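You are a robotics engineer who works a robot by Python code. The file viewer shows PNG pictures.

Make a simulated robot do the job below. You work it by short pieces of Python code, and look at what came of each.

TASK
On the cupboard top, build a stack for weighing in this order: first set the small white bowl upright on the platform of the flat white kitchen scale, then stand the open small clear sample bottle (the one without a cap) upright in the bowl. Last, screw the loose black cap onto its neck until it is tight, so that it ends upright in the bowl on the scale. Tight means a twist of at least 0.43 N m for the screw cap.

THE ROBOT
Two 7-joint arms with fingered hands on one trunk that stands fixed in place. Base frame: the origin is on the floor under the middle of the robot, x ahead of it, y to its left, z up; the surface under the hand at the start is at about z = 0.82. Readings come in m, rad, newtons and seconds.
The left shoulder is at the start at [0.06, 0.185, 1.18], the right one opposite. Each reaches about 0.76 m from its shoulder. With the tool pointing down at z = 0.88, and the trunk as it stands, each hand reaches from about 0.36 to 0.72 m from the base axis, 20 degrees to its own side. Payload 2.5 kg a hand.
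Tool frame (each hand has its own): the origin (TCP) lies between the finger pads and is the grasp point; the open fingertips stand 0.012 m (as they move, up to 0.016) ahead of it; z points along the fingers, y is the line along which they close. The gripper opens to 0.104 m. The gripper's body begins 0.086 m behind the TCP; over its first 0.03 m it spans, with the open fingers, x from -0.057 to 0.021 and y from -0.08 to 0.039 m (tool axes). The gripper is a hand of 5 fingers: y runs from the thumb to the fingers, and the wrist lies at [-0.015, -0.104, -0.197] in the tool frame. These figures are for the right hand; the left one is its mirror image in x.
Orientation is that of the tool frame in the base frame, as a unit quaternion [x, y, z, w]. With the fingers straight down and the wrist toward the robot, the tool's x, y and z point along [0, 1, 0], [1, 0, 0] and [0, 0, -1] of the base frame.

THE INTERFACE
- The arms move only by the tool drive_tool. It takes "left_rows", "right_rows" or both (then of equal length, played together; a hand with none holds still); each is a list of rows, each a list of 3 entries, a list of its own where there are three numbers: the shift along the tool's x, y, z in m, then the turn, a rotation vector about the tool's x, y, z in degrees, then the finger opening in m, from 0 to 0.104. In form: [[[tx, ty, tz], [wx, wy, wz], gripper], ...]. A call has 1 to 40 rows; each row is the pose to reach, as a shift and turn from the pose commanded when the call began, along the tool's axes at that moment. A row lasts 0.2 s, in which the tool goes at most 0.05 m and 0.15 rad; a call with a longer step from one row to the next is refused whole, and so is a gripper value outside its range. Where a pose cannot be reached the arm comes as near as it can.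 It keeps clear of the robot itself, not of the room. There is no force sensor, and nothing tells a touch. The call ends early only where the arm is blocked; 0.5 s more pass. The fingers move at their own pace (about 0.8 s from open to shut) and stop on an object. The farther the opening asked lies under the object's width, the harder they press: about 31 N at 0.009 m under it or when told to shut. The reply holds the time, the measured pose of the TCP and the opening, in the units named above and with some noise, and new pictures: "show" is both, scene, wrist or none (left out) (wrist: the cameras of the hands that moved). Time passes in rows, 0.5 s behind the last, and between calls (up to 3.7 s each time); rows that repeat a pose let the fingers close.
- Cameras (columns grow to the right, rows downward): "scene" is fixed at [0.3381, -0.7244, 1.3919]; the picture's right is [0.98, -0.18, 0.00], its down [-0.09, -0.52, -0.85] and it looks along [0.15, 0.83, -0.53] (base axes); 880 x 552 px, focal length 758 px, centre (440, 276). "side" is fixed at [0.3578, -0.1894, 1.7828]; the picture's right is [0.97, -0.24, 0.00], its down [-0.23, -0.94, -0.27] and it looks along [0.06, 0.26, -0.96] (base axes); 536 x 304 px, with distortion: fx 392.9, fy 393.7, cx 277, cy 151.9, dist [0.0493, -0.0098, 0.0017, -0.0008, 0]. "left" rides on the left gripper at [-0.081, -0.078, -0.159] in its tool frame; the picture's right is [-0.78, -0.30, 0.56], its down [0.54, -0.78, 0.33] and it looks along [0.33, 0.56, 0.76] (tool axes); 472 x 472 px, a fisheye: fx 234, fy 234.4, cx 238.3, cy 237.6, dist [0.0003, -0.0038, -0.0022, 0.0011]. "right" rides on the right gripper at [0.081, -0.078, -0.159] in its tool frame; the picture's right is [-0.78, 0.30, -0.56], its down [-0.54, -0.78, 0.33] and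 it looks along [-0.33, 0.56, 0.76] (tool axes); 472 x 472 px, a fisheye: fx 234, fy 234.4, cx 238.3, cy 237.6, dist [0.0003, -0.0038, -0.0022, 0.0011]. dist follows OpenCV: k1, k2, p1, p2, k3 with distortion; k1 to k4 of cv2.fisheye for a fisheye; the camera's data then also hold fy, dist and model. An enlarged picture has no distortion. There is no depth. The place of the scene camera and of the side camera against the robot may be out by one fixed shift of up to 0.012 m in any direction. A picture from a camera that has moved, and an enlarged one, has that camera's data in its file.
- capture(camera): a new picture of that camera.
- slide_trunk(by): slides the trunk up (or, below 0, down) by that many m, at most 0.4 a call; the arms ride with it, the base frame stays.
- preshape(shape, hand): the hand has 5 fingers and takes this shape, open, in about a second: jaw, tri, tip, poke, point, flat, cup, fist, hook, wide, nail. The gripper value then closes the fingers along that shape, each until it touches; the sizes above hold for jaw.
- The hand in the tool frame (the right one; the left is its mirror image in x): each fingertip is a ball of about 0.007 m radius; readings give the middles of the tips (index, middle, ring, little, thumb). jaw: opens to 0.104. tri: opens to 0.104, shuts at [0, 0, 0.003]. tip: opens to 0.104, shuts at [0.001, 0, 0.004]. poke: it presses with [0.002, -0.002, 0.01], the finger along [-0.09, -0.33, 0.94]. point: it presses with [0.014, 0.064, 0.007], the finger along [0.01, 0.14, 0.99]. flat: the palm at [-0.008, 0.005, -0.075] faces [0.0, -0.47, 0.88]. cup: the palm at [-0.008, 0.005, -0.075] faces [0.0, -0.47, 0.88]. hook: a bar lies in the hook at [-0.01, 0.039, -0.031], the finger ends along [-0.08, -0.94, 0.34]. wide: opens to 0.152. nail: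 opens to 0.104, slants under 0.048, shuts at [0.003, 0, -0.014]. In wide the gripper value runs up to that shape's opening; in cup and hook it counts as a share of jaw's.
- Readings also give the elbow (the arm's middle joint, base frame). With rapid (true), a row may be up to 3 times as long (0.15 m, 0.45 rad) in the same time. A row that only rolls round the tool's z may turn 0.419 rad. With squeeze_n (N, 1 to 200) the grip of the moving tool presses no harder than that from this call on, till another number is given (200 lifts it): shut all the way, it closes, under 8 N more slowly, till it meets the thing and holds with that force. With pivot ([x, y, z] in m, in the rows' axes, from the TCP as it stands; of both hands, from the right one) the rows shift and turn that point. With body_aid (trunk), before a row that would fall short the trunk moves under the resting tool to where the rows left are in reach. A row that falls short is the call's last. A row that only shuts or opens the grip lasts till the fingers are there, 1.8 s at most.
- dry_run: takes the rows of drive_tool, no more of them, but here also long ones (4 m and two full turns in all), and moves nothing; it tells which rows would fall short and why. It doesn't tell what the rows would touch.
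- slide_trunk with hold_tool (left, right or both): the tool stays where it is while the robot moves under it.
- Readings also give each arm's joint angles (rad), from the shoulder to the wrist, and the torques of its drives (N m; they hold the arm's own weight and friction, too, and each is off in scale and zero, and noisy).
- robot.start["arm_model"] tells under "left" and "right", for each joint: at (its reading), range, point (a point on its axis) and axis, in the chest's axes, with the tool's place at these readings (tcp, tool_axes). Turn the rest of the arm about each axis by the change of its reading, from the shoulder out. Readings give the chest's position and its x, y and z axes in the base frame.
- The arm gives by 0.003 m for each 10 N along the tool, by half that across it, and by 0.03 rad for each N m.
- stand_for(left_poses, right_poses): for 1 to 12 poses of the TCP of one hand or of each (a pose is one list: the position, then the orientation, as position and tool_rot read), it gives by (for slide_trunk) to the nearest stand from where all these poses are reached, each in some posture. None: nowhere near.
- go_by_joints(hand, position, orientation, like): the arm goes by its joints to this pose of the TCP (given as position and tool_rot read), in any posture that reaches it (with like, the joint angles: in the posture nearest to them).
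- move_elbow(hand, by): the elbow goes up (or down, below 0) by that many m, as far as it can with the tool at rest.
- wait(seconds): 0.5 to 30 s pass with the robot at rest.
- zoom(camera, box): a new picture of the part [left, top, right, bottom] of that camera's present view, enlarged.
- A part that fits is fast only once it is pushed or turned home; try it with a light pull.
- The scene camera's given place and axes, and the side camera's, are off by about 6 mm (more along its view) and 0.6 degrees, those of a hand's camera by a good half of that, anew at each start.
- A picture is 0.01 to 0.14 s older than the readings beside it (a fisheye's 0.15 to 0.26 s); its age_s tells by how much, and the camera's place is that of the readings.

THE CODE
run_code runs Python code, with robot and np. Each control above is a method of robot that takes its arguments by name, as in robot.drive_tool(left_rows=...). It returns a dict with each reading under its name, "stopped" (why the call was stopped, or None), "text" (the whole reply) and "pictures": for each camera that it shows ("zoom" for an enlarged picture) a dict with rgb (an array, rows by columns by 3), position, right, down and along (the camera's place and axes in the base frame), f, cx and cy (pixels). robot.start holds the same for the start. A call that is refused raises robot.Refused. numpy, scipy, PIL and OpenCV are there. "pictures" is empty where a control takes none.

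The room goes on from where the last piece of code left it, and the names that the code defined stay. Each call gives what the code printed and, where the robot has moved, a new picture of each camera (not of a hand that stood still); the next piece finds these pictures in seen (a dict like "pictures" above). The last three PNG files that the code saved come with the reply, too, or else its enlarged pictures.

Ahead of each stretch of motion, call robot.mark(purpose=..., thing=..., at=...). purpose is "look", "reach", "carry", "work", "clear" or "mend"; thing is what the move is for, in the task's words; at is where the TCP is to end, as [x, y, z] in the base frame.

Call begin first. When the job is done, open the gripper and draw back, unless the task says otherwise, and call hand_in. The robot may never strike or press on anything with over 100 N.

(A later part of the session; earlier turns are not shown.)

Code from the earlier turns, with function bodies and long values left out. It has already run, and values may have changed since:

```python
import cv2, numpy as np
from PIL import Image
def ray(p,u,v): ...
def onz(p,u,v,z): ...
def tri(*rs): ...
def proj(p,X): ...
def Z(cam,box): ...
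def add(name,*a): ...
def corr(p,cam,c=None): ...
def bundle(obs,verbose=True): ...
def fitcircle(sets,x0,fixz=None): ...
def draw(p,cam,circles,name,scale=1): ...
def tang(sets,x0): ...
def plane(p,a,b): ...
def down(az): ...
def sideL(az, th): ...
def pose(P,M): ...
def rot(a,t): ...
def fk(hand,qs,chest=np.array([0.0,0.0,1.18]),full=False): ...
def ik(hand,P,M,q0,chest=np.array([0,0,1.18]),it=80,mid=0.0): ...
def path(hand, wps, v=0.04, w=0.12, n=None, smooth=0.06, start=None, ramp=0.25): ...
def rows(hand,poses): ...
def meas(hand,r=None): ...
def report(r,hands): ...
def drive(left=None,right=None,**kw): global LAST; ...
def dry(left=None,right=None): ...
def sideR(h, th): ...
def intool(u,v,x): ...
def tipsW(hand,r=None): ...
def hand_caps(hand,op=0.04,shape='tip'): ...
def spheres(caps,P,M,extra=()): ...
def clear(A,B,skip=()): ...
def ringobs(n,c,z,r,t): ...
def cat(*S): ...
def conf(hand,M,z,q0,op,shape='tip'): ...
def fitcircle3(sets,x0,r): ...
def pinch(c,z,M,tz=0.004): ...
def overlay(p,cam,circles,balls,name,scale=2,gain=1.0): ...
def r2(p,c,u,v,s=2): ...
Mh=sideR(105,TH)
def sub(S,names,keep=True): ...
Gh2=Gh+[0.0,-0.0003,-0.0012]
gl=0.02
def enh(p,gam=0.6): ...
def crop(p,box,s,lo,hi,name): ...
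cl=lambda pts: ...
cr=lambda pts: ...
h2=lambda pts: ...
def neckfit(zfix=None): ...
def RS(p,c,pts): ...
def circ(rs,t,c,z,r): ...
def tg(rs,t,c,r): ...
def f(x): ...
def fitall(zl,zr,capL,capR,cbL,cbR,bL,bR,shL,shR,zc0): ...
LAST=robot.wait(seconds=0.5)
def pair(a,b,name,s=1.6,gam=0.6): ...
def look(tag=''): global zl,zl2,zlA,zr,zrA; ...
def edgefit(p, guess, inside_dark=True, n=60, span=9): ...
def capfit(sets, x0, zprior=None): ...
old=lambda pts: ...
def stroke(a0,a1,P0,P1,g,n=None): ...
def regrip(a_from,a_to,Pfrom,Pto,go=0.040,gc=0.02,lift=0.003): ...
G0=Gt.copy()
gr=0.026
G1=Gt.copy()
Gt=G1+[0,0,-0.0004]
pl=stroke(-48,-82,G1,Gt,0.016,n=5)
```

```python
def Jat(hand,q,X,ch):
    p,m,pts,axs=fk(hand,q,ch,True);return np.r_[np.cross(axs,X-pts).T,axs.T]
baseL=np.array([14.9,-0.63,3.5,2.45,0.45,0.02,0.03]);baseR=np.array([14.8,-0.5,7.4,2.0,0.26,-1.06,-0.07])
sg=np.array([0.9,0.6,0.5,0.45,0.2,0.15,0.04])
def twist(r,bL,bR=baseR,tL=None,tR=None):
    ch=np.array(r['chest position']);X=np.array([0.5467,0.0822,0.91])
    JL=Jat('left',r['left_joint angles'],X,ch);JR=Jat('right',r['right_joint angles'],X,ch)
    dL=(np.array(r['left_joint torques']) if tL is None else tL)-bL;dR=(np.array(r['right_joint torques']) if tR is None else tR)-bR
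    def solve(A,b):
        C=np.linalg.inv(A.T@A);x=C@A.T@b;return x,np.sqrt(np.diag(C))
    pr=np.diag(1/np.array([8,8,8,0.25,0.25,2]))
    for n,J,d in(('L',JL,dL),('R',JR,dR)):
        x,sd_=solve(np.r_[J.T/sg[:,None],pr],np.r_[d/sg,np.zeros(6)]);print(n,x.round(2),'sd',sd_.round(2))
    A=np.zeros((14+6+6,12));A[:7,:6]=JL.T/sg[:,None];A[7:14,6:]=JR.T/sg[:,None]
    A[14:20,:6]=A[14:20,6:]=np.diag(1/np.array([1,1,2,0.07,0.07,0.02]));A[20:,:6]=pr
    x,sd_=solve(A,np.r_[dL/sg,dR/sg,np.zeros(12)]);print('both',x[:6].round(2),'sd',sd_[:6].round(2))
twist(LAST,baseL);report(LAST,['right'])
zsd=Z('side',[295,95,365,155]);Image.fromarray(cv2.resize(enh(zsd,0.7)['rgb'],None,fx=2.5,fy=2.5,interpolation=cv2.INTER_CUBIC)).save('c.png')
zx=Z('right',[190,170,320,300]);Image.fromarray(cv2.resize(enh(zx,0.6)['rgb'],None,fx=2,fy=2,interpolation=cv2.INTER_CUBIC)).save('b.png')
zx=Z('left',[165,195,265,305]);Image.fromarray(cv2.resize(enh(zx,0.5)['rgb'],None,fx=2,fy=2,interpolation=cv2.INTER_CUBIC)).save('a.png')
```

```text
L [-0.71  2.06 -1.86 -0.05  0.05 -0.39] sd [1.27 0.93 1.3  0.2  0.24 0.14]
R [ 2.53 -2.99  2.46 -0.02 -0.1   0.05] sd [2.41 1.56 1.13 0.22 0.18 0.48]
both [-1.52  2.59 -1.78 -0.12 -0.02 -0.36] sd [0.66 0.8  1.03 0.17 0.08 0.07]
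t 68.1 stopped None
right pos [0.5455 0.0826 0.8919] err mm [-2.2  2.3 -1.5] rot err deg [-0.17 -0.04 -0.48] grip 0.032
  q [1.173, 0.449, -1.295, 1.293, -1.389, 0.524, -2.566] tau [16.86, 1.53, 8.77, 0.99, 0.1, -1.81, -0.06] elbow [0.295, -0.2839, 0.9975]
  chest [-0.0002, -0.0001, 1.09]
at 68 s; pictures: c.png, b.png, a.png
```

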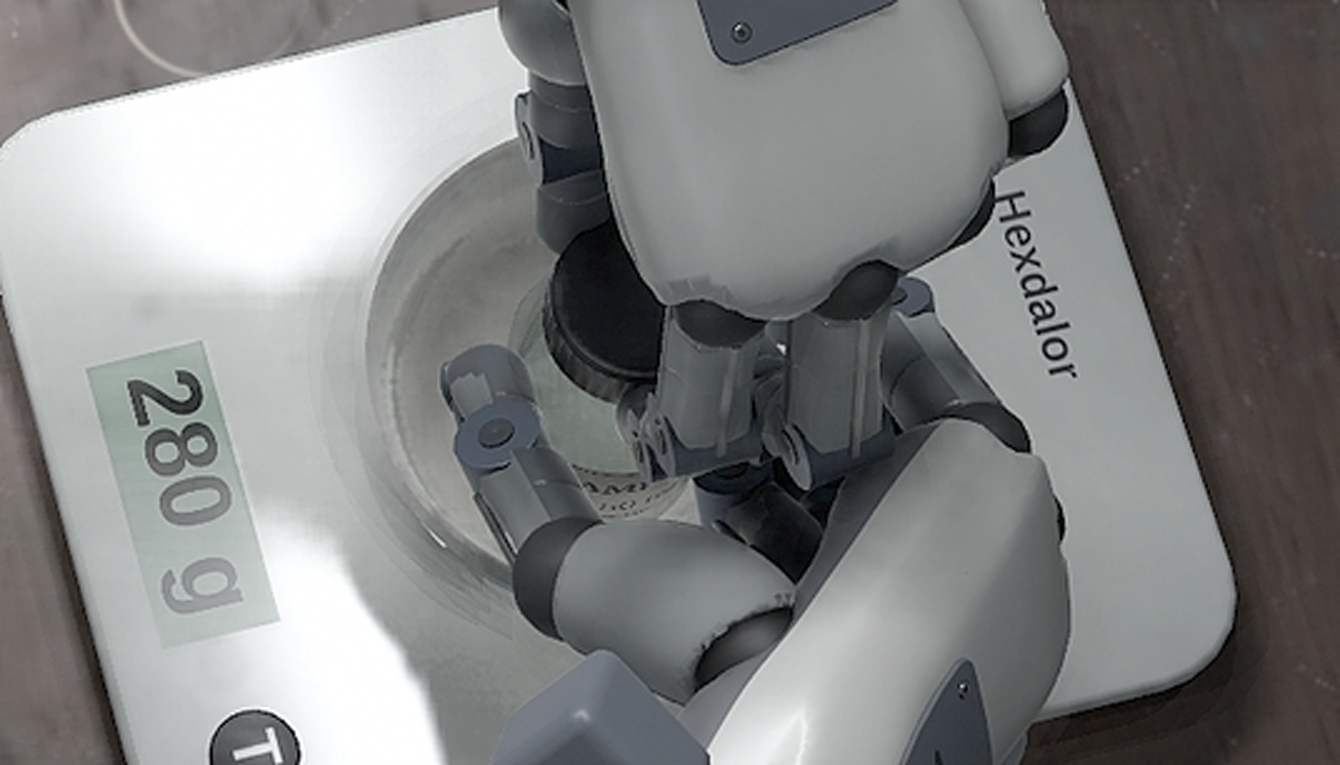

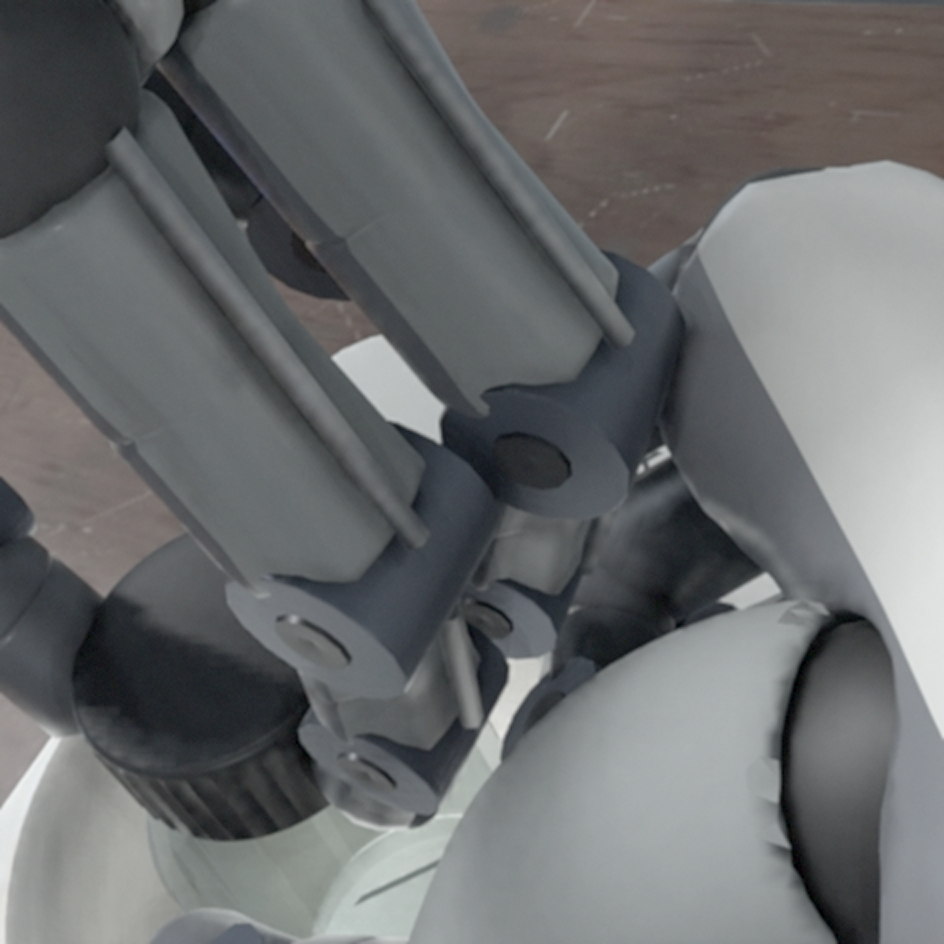

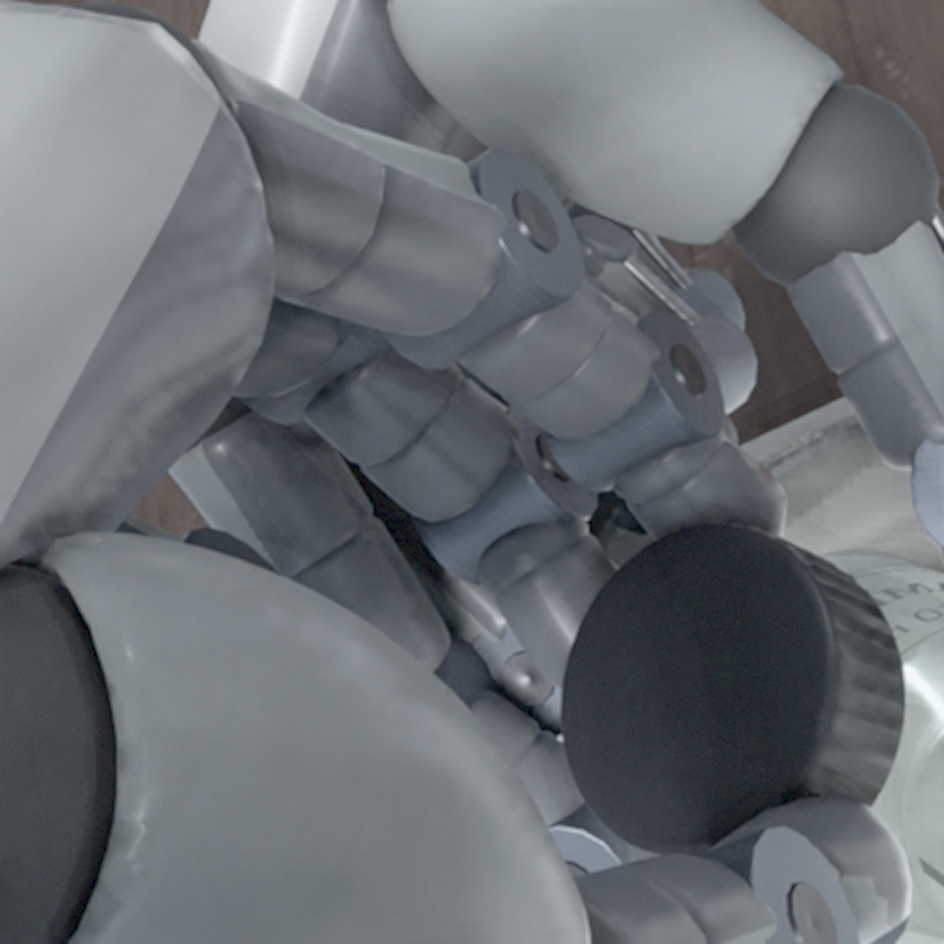

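```python
robot.mark(purpose='work',thing='loose black cap',at=Gt.tolist())
G0=Gt+[0,0,0.0008]
r=drive(left=stroke(-82,-68,Gt,G0,0.016,n=2))
G1=np.array([0.5467,0.0826,0.9212])
pl=regrip(-68,-12,G0,G1)
r=drive(left=pl,right=[(Gh2,Mh,gr)]*len(pl),squeeze_n=12);look()
```

```text
t 69.0 stopped None
left pos [0.5461 0.0797 0.9227] err mm [-0.6 -2.9  1.8] rot err deg [-0.59 -0.58  0.15] grip 0.0242
  q [1.297, 0.499, -0.948, 1.203, 1.524, -1.372, -0.604] tau [14.09, 0.76, 3.87, 1.56, -0.02, 0.1, -0.33] elbow [0.2965, 0.3025, 1.0357]
  chest [-0.0002, 0.0006, 1.0931]
Traceback (most recent call last):
  File "code69", line 7, in <module>
    r=drive(left=pl,right=[(Gh2,Mh,gr)]*len(pl),squeeze_n=12);look()
  File "code13", line 46, in drive
    r=robot.drive_tool(**a,**kw);LAST=r
Refused: row 2 steps farther than a row can; nothing moved
at 69 s; pictures: scene, left, side
```

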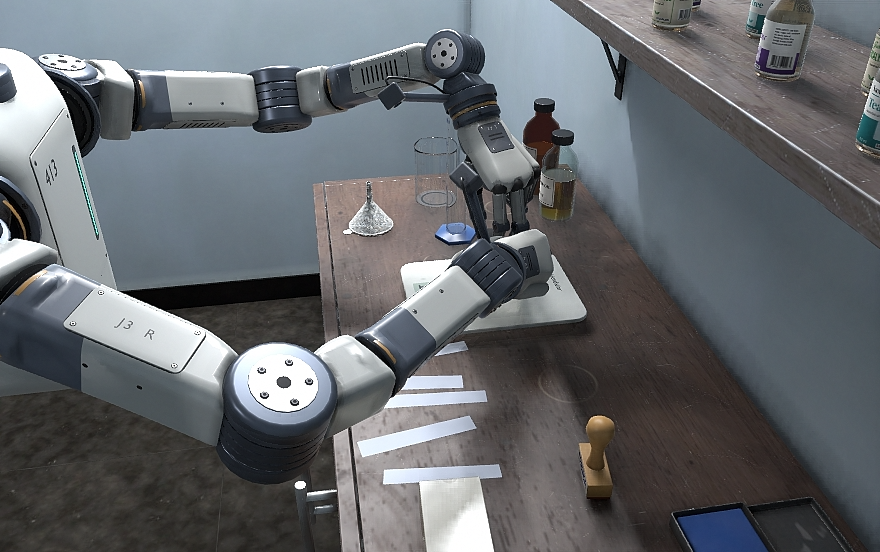

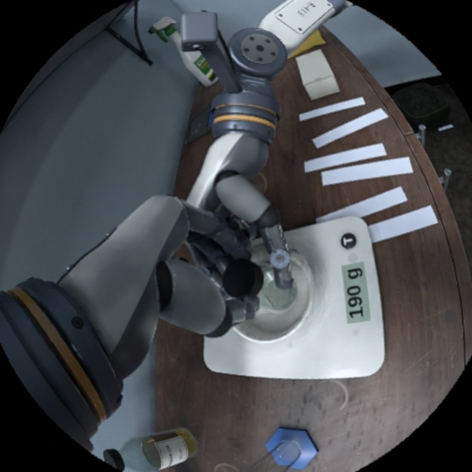

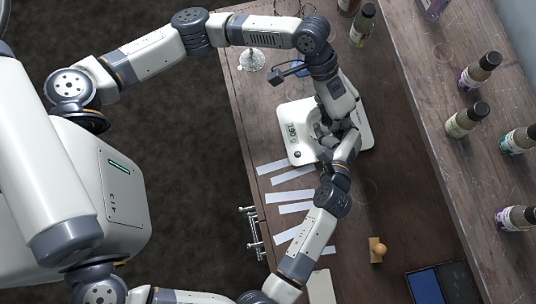

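```python
look();report(LAST,['right']);twist(LAST,np.array([14.6,-0.45,3.6,2.3,0.3,0.15,0.03]))
zsd=Z('side',[295,95,365,155]);Image.fromarray(cv2.resize(enh(zsd,0.7)['rgb'],None,fx=2.5,fy=2.5,interpolation=cv2.INTER_CUBIC)).save('c.png')
```

```text
L tips [-0.009, 0.0199, 0.0037] [0.0092, 0.0187, 0.0038] [0.0003, -0.0197, 0.0024] R tips [-0.0004, 0.0219, 0.0046] [0.0019, -0.0277, 0.003] 0.0317
t 69.0 stopped None
right pos [0.546  0.0821 0.8924] err mm [-1.7  1.8 -1. ] rot err deg [ 0.15 -0.04 -0.42] grip 0.0317
  q [1.166, 0.445, -1.292, 1.285, -1.381, 0.525, -2.58] tau [15.58, 0.5, 7.92, 1.15, 0.16, -0.88, -0.19] elbow [0.2968, -0.284, 1.0004]
  chest [-0.0002, 0.0006, 1.0931]
L [ 1.68  2.47 -0.35 -0.16  0.05 -0.37] sd [1.26 0.94 1.27 0.21 0.24 0.14]
R [ 1.69 -2.7   0.66 -0.03  0.14  0.6 ] sd [2.42 1.56 1.13 0.22 0.18 0.48]
both [ 1.03  2.75  0.06 -0.13 -0.01 -0.34] sd [0.68 0.8  1.   0.18 0.08 0.08]
at 69 s; pictures: a.png, b.png, c.png
```

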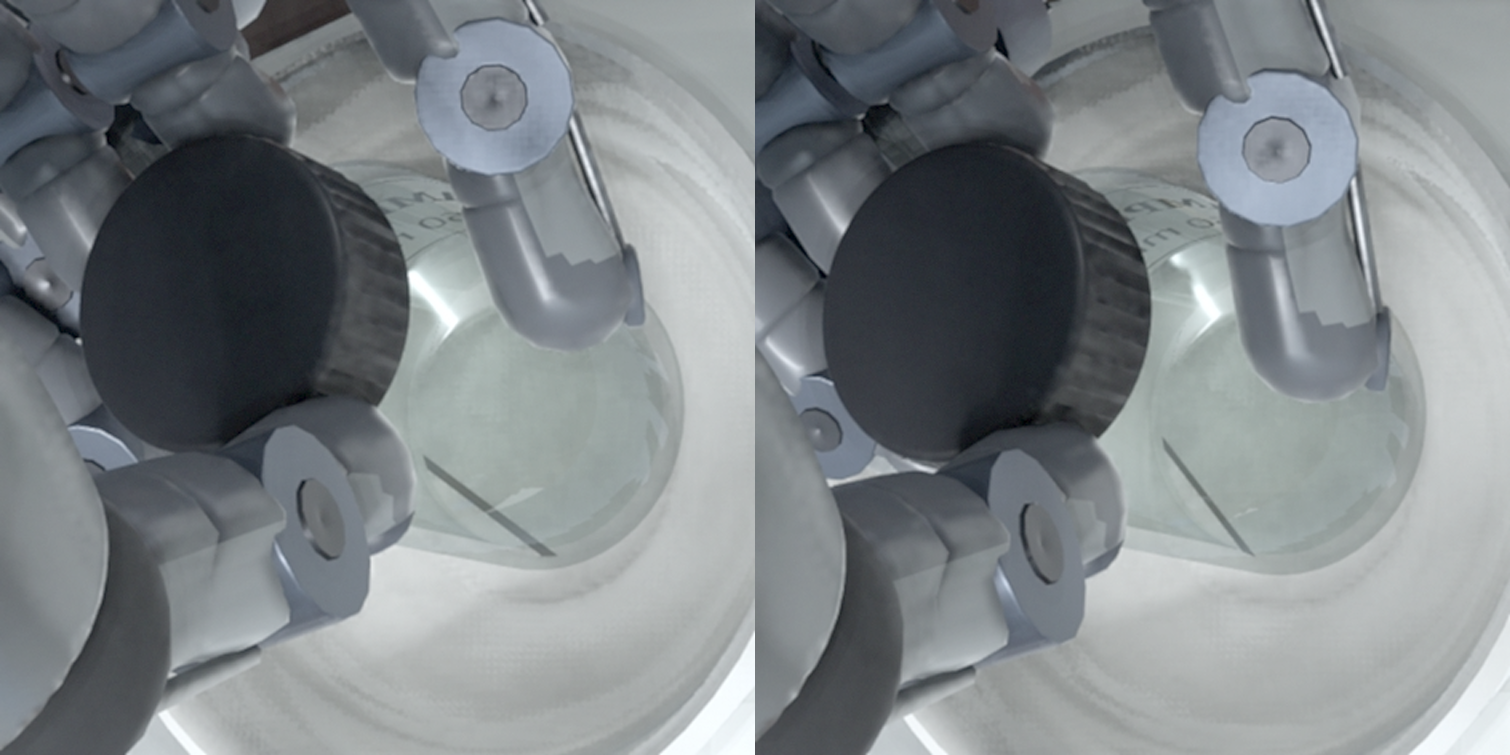

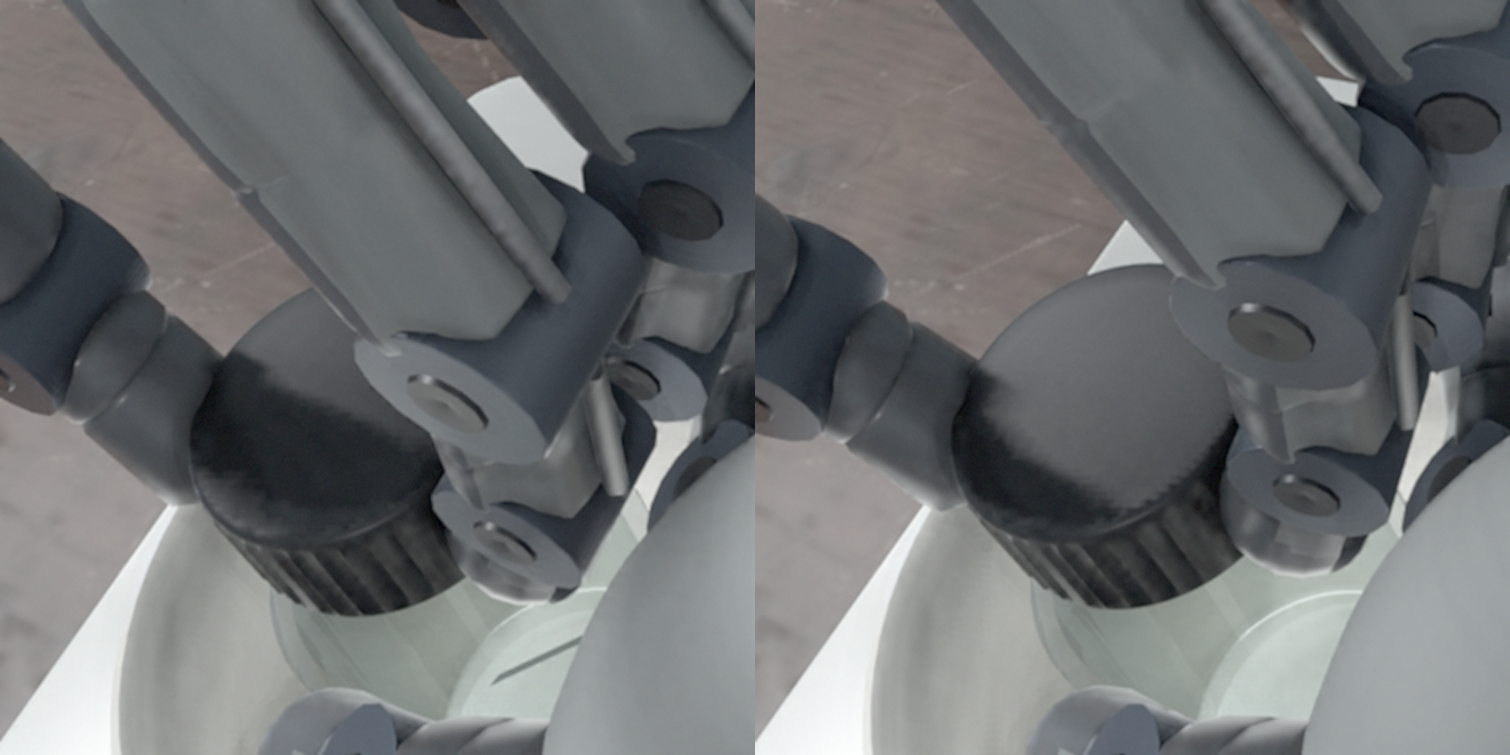

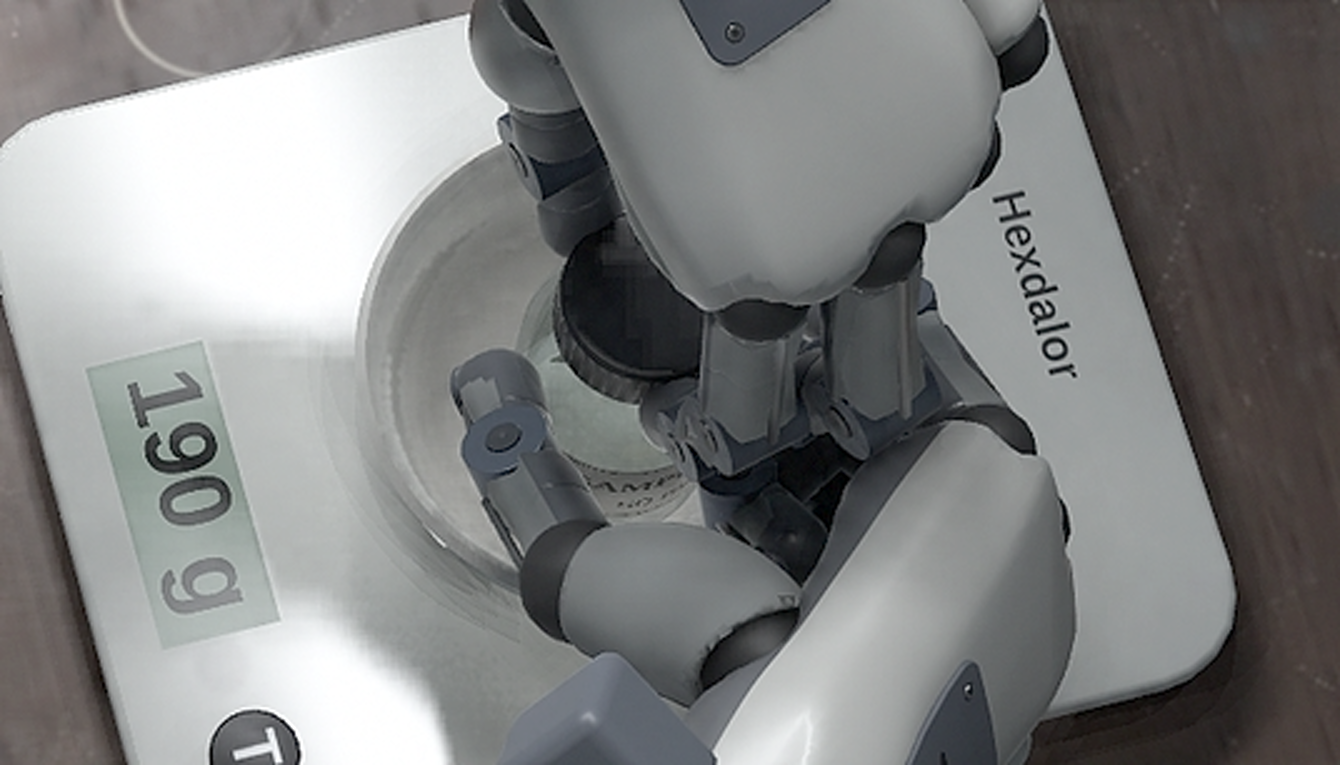

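```python
for k in range(2):
    LAST=robot.wait(seconds=0.5);print(LAST['left_joint torques'],LAST['right_joint torques'],LAST['left_position'],LAST['left_fingertips'][4],LAST['right_fingertips'][0],LAST['right_fingertips'][4])
```

```text
[14.44, 0.6, 3.77, 1.47, -0.03, 0.03, -0.33] [15.45, 0.94, 7.85, 1.32, 0.11, -1.05, -0.17] [0.5461, 0.0797, 0.9227] [0.0003, -0.0197, 0.0024] [-0.0004, 0.0219, 0.0046] [0.001, -0.026, 0.0031]
[14.33, 0.48, 4.02, 1.67, -0.02, -0.04, -0.3] [15.46, 1.11, 7.85, 1.36, 0.12, -1.1, -0.17] [0.5462, 0.0798, 0.9227] [0.0003, -0.0197, 0.0024] [-0.0004, 0.0219, 0.0046] [0.001, -0.026, 0.0031]
at 70 s; pictures: scene, side
```

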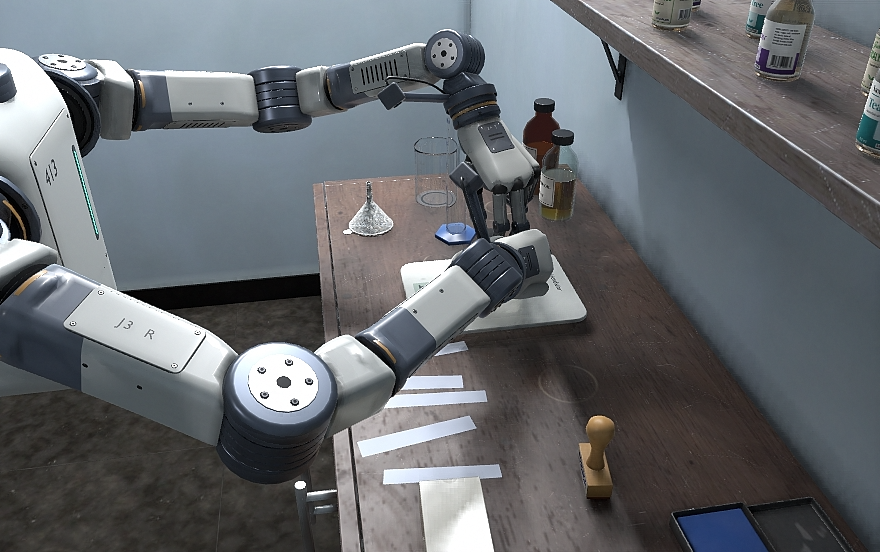

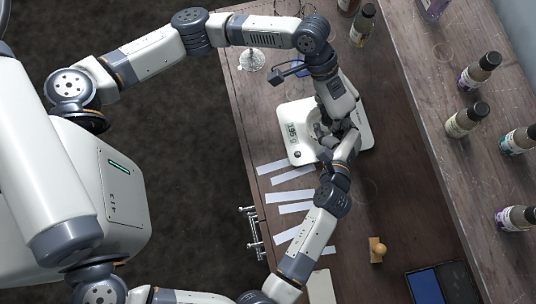

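```python
robot.mark(purpose='work',thing='loose black cap',at=G1.tolist())
r=drive(left=[(G0,down(-68),0.040)]);print(r['right_joint torques'],r['right_fingertips'][0],r['right_fingertips'][4])
free68=np.array(r['left_joint torques']);freeR=np.array(r['right_joint torques'])
G1=np.array([0.5465,0.0818,0.9212])
n=5;pl=[]
for k in range(1,n+1):
    x=k/n;x=0.5*x+0.5*(1-np.cos(np.pi*x))/2
    pl.append((G0+(G1-G0)*x+[0,0,0.002*np.sin(np.pi*k/n)],down(-68+58*x),0.040))
pl+=[(G1,down(-10),0.040),(G1,down(-10),0.02)]
r=drive(left=pl,right=[(Gh2,Mh,gr)]*len(pl),squeeze_n=12);look()
```

```text
t 71.3 stopped None
left pos [0.5453 0.0832 0.921 ] err mm [-1.4  0.6  0.1] rot err deg [-0.38 -0.42 -0.21] grip 0.0417
  q [1.297, 0.497, -0.948, 1.197, 1.524, -1.379, -0.613] tau [15.87, -1.02, 3.89, 2.02, 0.28, 0.53, 0.1] elbow [0.2965, 0.3025, 1.0357]
  chest [-0.0004, 0.0006, 1.0931]
[13.09, -0.39, 5.96, 1.06, 0.01, -0.58, -0.23] [0.0006, 0.0226, 0.0042] [-0.0021, -0.025, 0.0027]
t 73.6 stopped None
left pos [0.5454 0.0835 0.9213] err mm [-1.1  1.7  0.1] rot err deg [-0.18 -0.15  0.02] grip 0.0306
  q [1.302, 0.553, -1.093, 1.634, 0.894, -1.442, 0.764] tau [14.42, -0.29, 4.46, 1.11, -0.51, 0.51, 0.05] elbow [0.2916, 0.3122, 1.0345]
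right pos [0.5463 0.0811 0.8923] err mm [-1.4  0.8 -1.1] rot err deg [-0.12  0.09  0.13] grip 0.033
  q [1.168, 0.445, -1.283, 1.281, -1.368, 0.543, -2.595] tau [14.05, -0.74, 6.78, 2.01, 0.19, -0.83, -0.12] elbow [0.2952, -0.2841, 0.9941]
  chest [0.0, -0.0002, 1.0905]
L tips [-0.0076, 0.0263, 0.0038] [0.0078, 0.0202, 0.004] [-0.0003, -0.0223, 0.0029] R tips [0.0006, 0.0226, 0.0042] [0.0004, -0.0249, 0.0029] 0.033
at 74 s; pictures: scene, left, side, a.png, b.png, c.png
```

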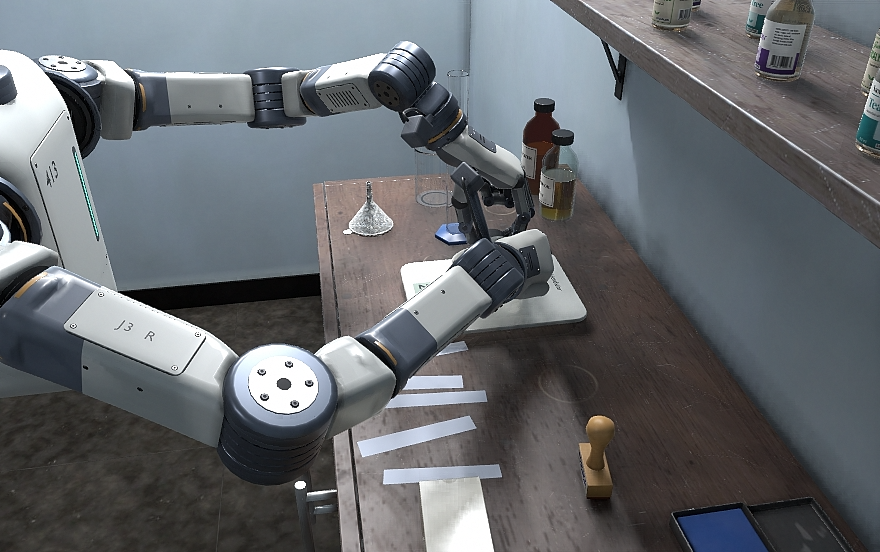

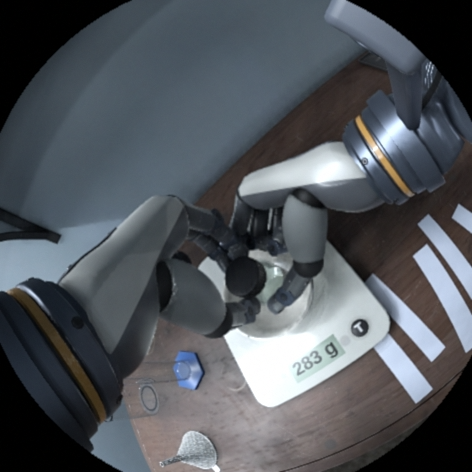

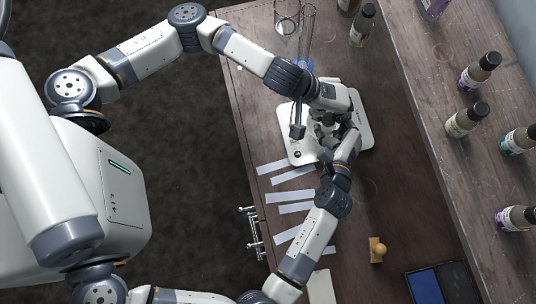

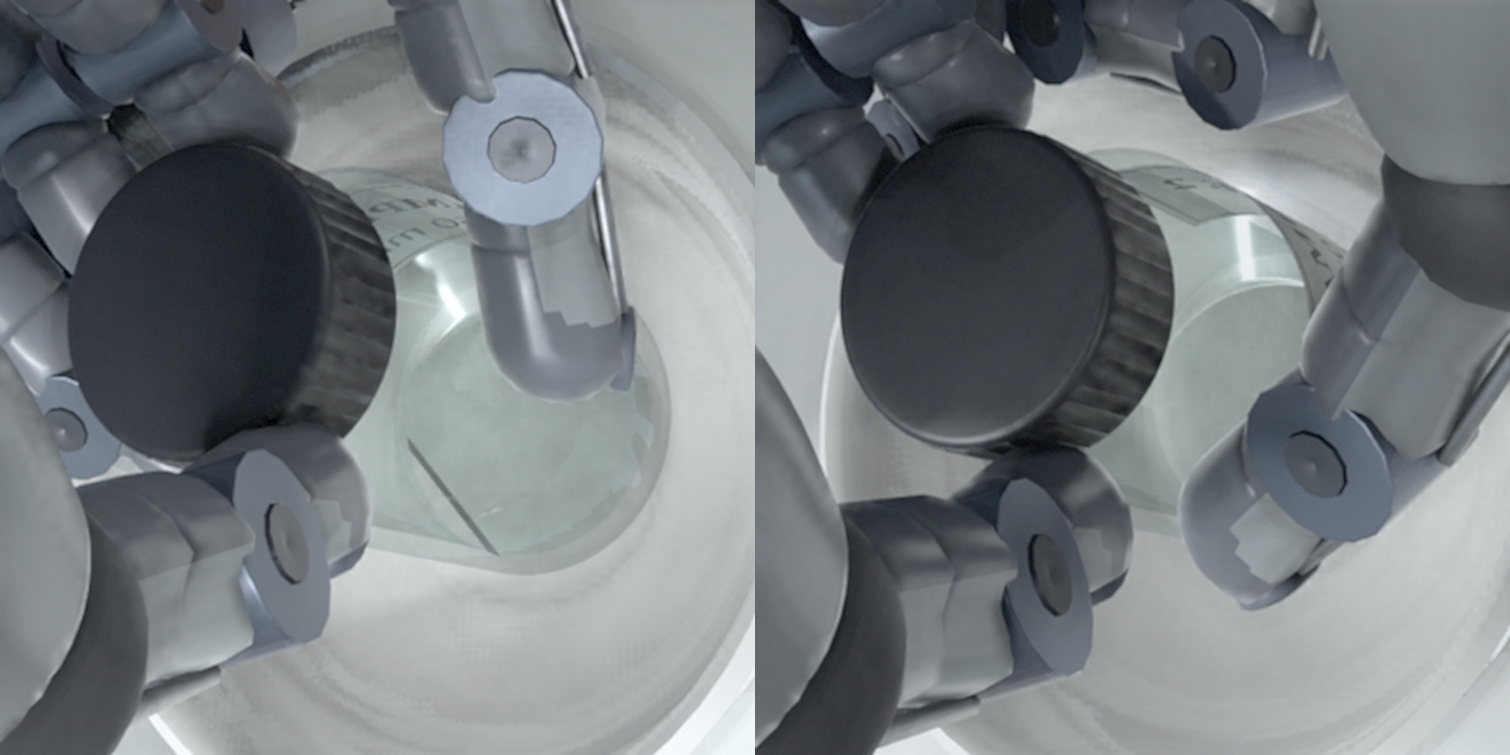

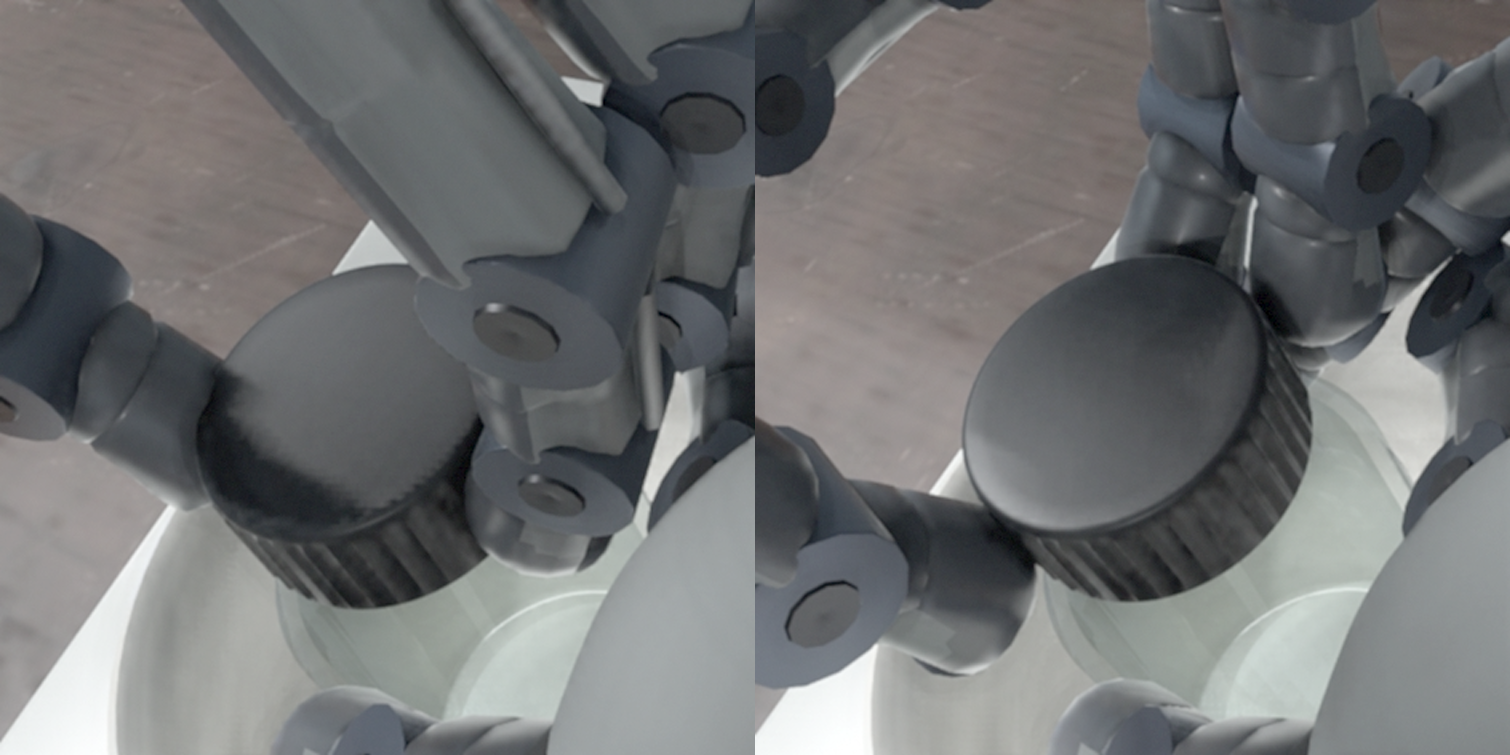

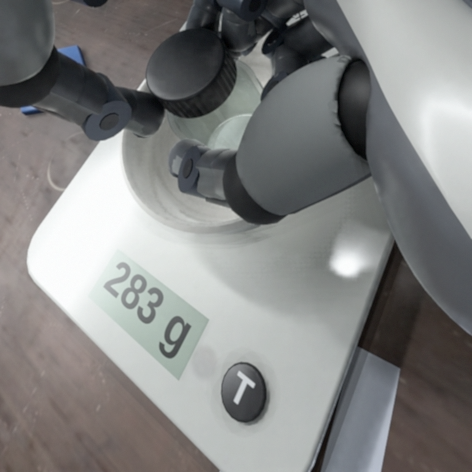

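```python
G1=np.array([0.5470,0.0807,0.9208]);Gt=G1+[0,0.0006,-0.0012]
robot.mark(purpose='work',thing='loose black cap',at=Gt.tolist())
r=drive(left=[(G1,down(-10),0.014)]*2,squeeze_n=200)
base10=np.array(r['left_joint torques']);print(r['left_fingertips'])
zl=Z('left',[215,245,305,325]);zr=Z('right',[175,210,275,300])
pl=[(G1+[0,0,-0.0008],down(-11),0.014)]+stroke(-11,-42,G1+[0,0,-0.0008],Gt,0.014,n=5)
r=drive(left=pl,right=[(Gh2,Mh,gr)]*len(pl),squeeze_n=200);look()
def baseLat(az):
    return np.array([np.interp(-az,[10,68,82],v) for v in np.array([[14.4,-0.5,4.4,1.5,-0.62,0.52,0.04],[15.5,-0.9,3.9,2.1,0.3,0.42,0.06],[15.2,-0.7,3.6,2.4,0.5,0.1,0.04]]).T])
twist(LAST,baseLat(-42))
```

```text
t 74.5 stopped None
left pos [0.5475 0.0818 0.9207] err mm [ 0.5  1.1 -0.1] rot err deg [-0.18 -0.15  0.02] grip 0.0244
  q [1.302, 0.55, -1.094, 1.628, 0.894, -1.442, 0.763] tau [15.47, -1.72, 4.94, 1.7, -0.33, 0.87, 0.09] elbow [0.293, 0.3103, 1.037]
  chest [0.0001, -0.0002, 1.0905]
[[-0.0082, 0.0221, 0.0046], [0.0085, 0.017, 0.003], [0.0233, -0.0082, -0.0626], [0.036, -0.0074, -0.0681], [0.0011, -0.0172, 0.0021]]
t 76.2 stopped None
left pos [0.5479 0.0821 0.9202] err mm [0.9 0.8 0.6] rot err deg [-0.33 -0.4   0.31] grip 0.0223
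  q [1.281, 0.585, -1.018, 1.471, 1.25, -1.265, 0.037] tau [11.81, -0.62, 3.67, 2.93, 0.63, 0.01, -0.13] elbow [0.2912, 0.3166, 1.0334]
right pos [0.5456 0.0825 0.894 ] err mm [-2.1  2.2  0.6] rot err deg [-0.08 -0.19 -0.03] grip 0.0297
  q [1.168, 0.449, -1.288, 1.292, -1.381, 0.531, -2.585] tau [14.78, 0.7, 7.33, 0.87, 0.05, -1.43, -0.02] elbow [0.2936, -0.2841, 0.997]
  chest [-0.0001, -0.0002, 1.0905]
L tips [-0.0075, 0.0256, 0.0044] [0.0107, 0.0141, 0.0028] [-0.0037, -0.0161, 0.0018] R tips [-0.0005, 0.0195, 0.0029] [0.0026, -0.0235, 0.0025] 0.0297
L [-3.39  0.15 -1.68 -0.19 -0.07 -0.36] sd [1.31 0.97 1.29 0.21 0.23 0.14]
R [ 2.22 -0.6  -0.95  0.03 -0.06 -0.17] sd [2.41 1.56 1.12 0.22 0.18 0.48]
both [-3.89  0.41 -0.84 -0.15 -0.09 -0.33] sd [0.77 0.82 1.   0.18 0.08 0.1 ]
at 76 s; pictures: scene, right, left, side, a.png, b.png, c.png
```

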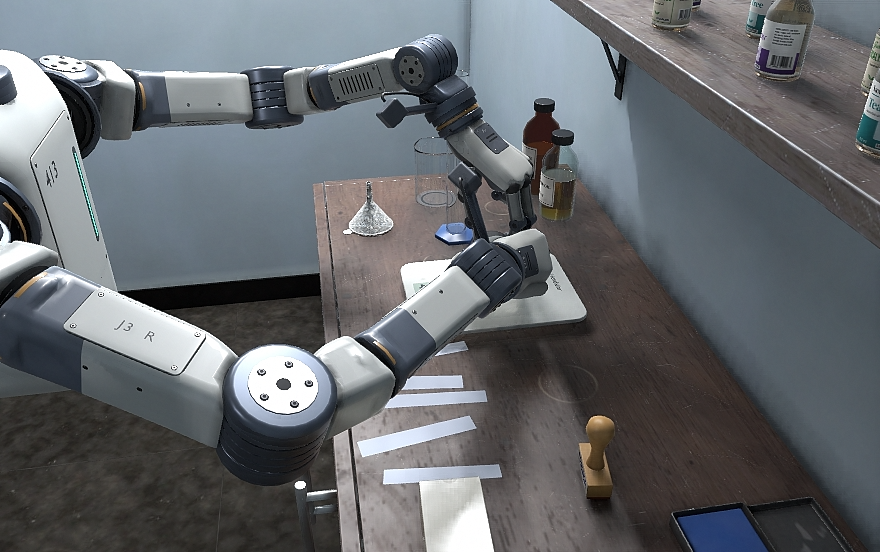

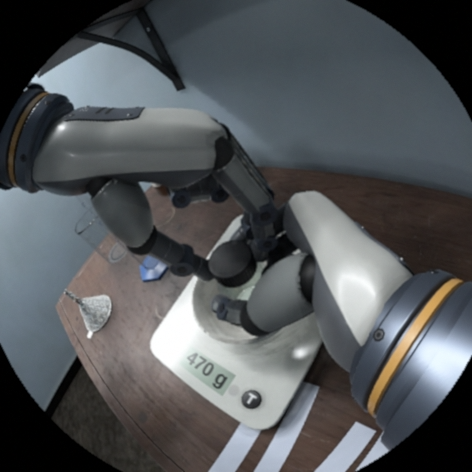

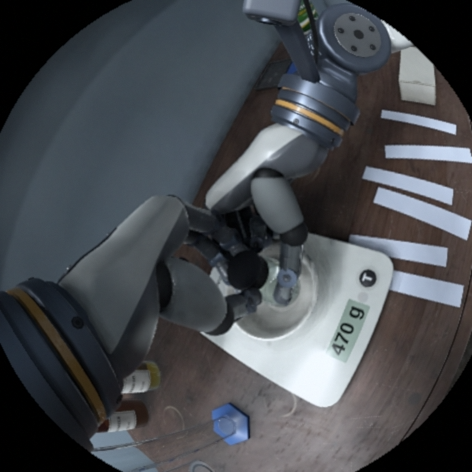

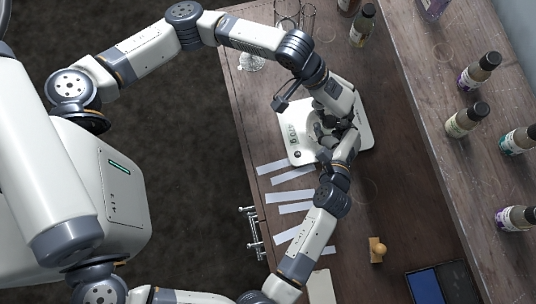

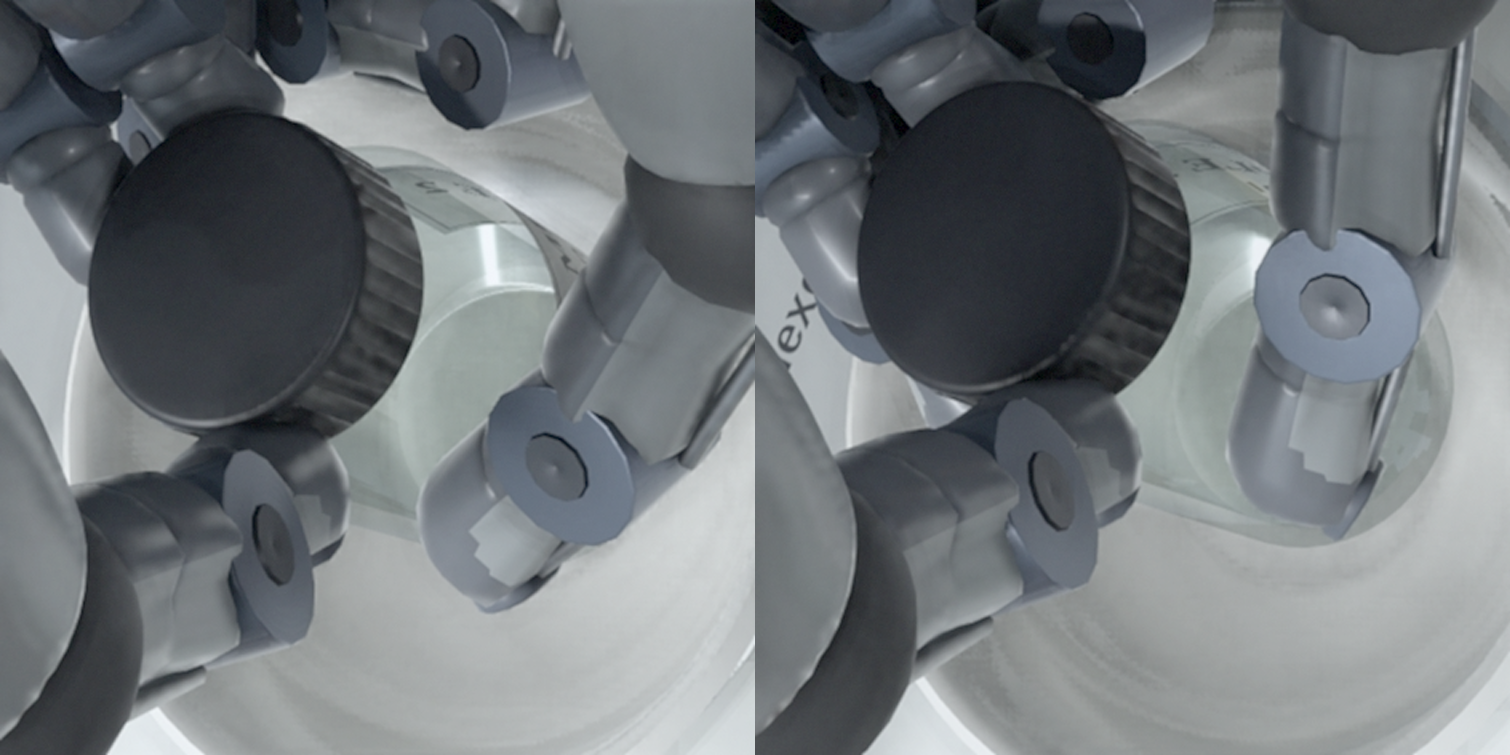

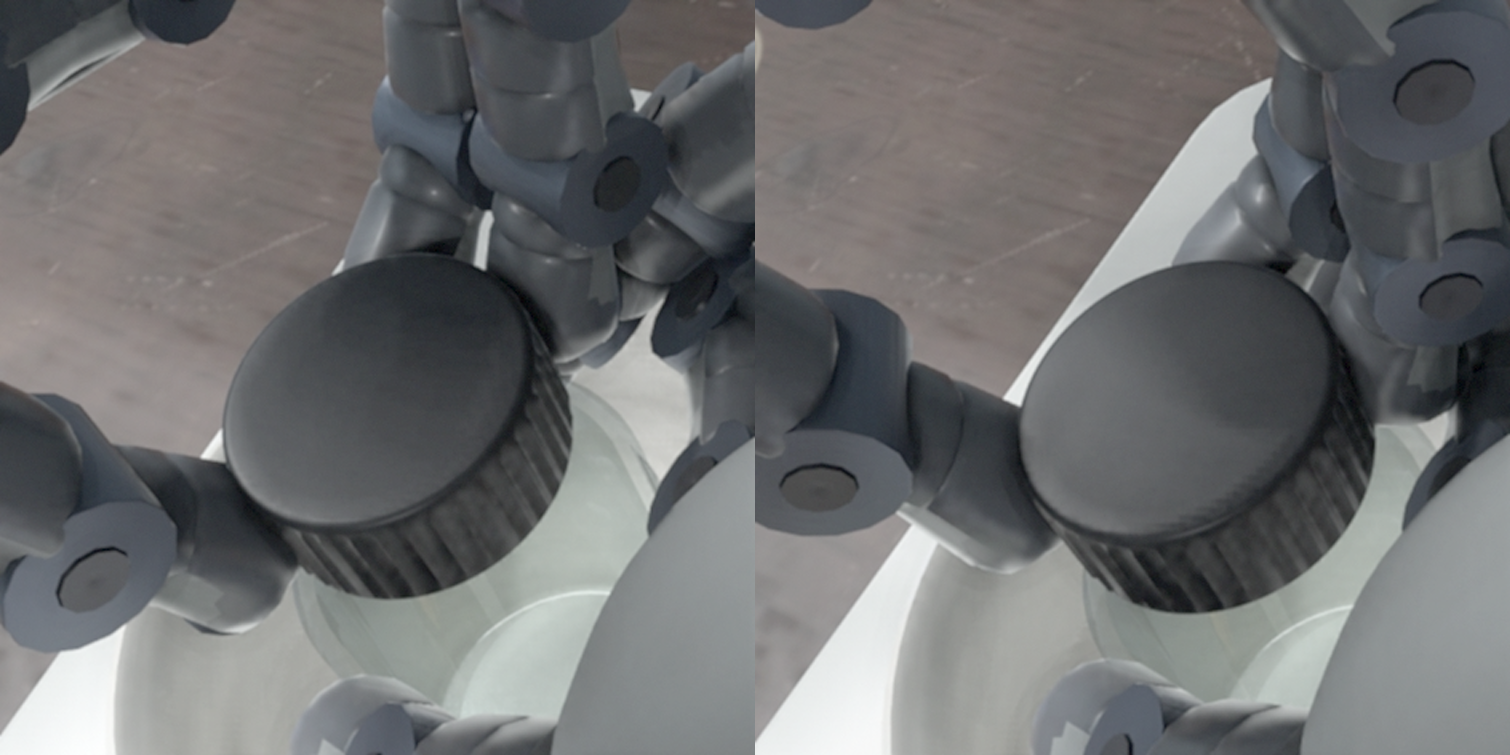

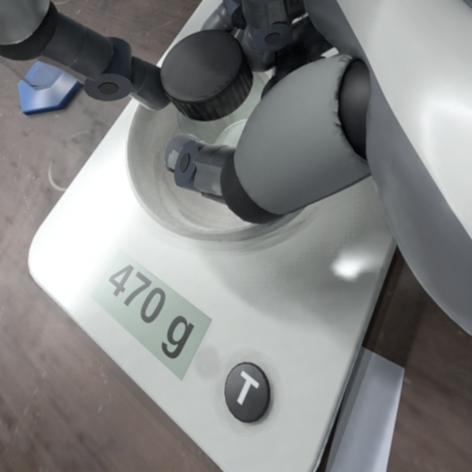

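```python
LAST=robot.wait(seconds=0.5);report(LAST,['left','right']);look();twist(LAST,baseLat(-42))
```

```text
t 76.7 stopped None
left pos [0.5475 0.0809 0.9213] err mm [ 0.5 -0.4  1.7] rot err deg [-0.43 -0.44  0.26] grip 0.0225
  q [1.281, 0.583, -1.018, 1.471, 1.25, -1.264, 0.037] tau [12.12, -0.61, 3.84, 2.35, 0.47, -0.1, -0.12] elbow [0.2912, 0.3166, 1.0334]
right pos [0.5452 0.083  0.8924] err mm [-2.5  2.7 -1. ] rot err deg [-0.1  -0.05  0.05] grip 0.029
  q [1.168, 0.447, -1.29, 1.292, -1.381, 0.531, -2.581] tau [14.85, 1.41, 7.99, 0.21, -0.04, -1.64, -0.07] elbow [0.2951, -0.2826, 0.9978]
  chest [0.0, -0.0002, 1.0904]
L tips [-0.0095, 0.0236, 0.0036] [0.0077, 0.0142, 0.0034] [-0.0004, -0.015, 0.0014] R tips [0.0002, 0.0178, 0.0032] [0.0024, -0.0231, 0.0032] 0.029
L [-2.91  0.77 -1.52 -0.15 -0.   -0.33] sd [1.31 0.97 1.29 0.21 0.23 0.13]
R [ 4.14 -1.69 -0.56  0.06 -0.07  0.07] sd [2.42 1.56 1.13 0.22 0.18 0.48]
both [-3.79  1.4  -0.49 -0.17 -0.02 -0.32] sd [0.77 0.82 1.   0.18 0.08 0.1 ]
at 77 s; pictures: scene, side, a.png, b.png, c.png
```

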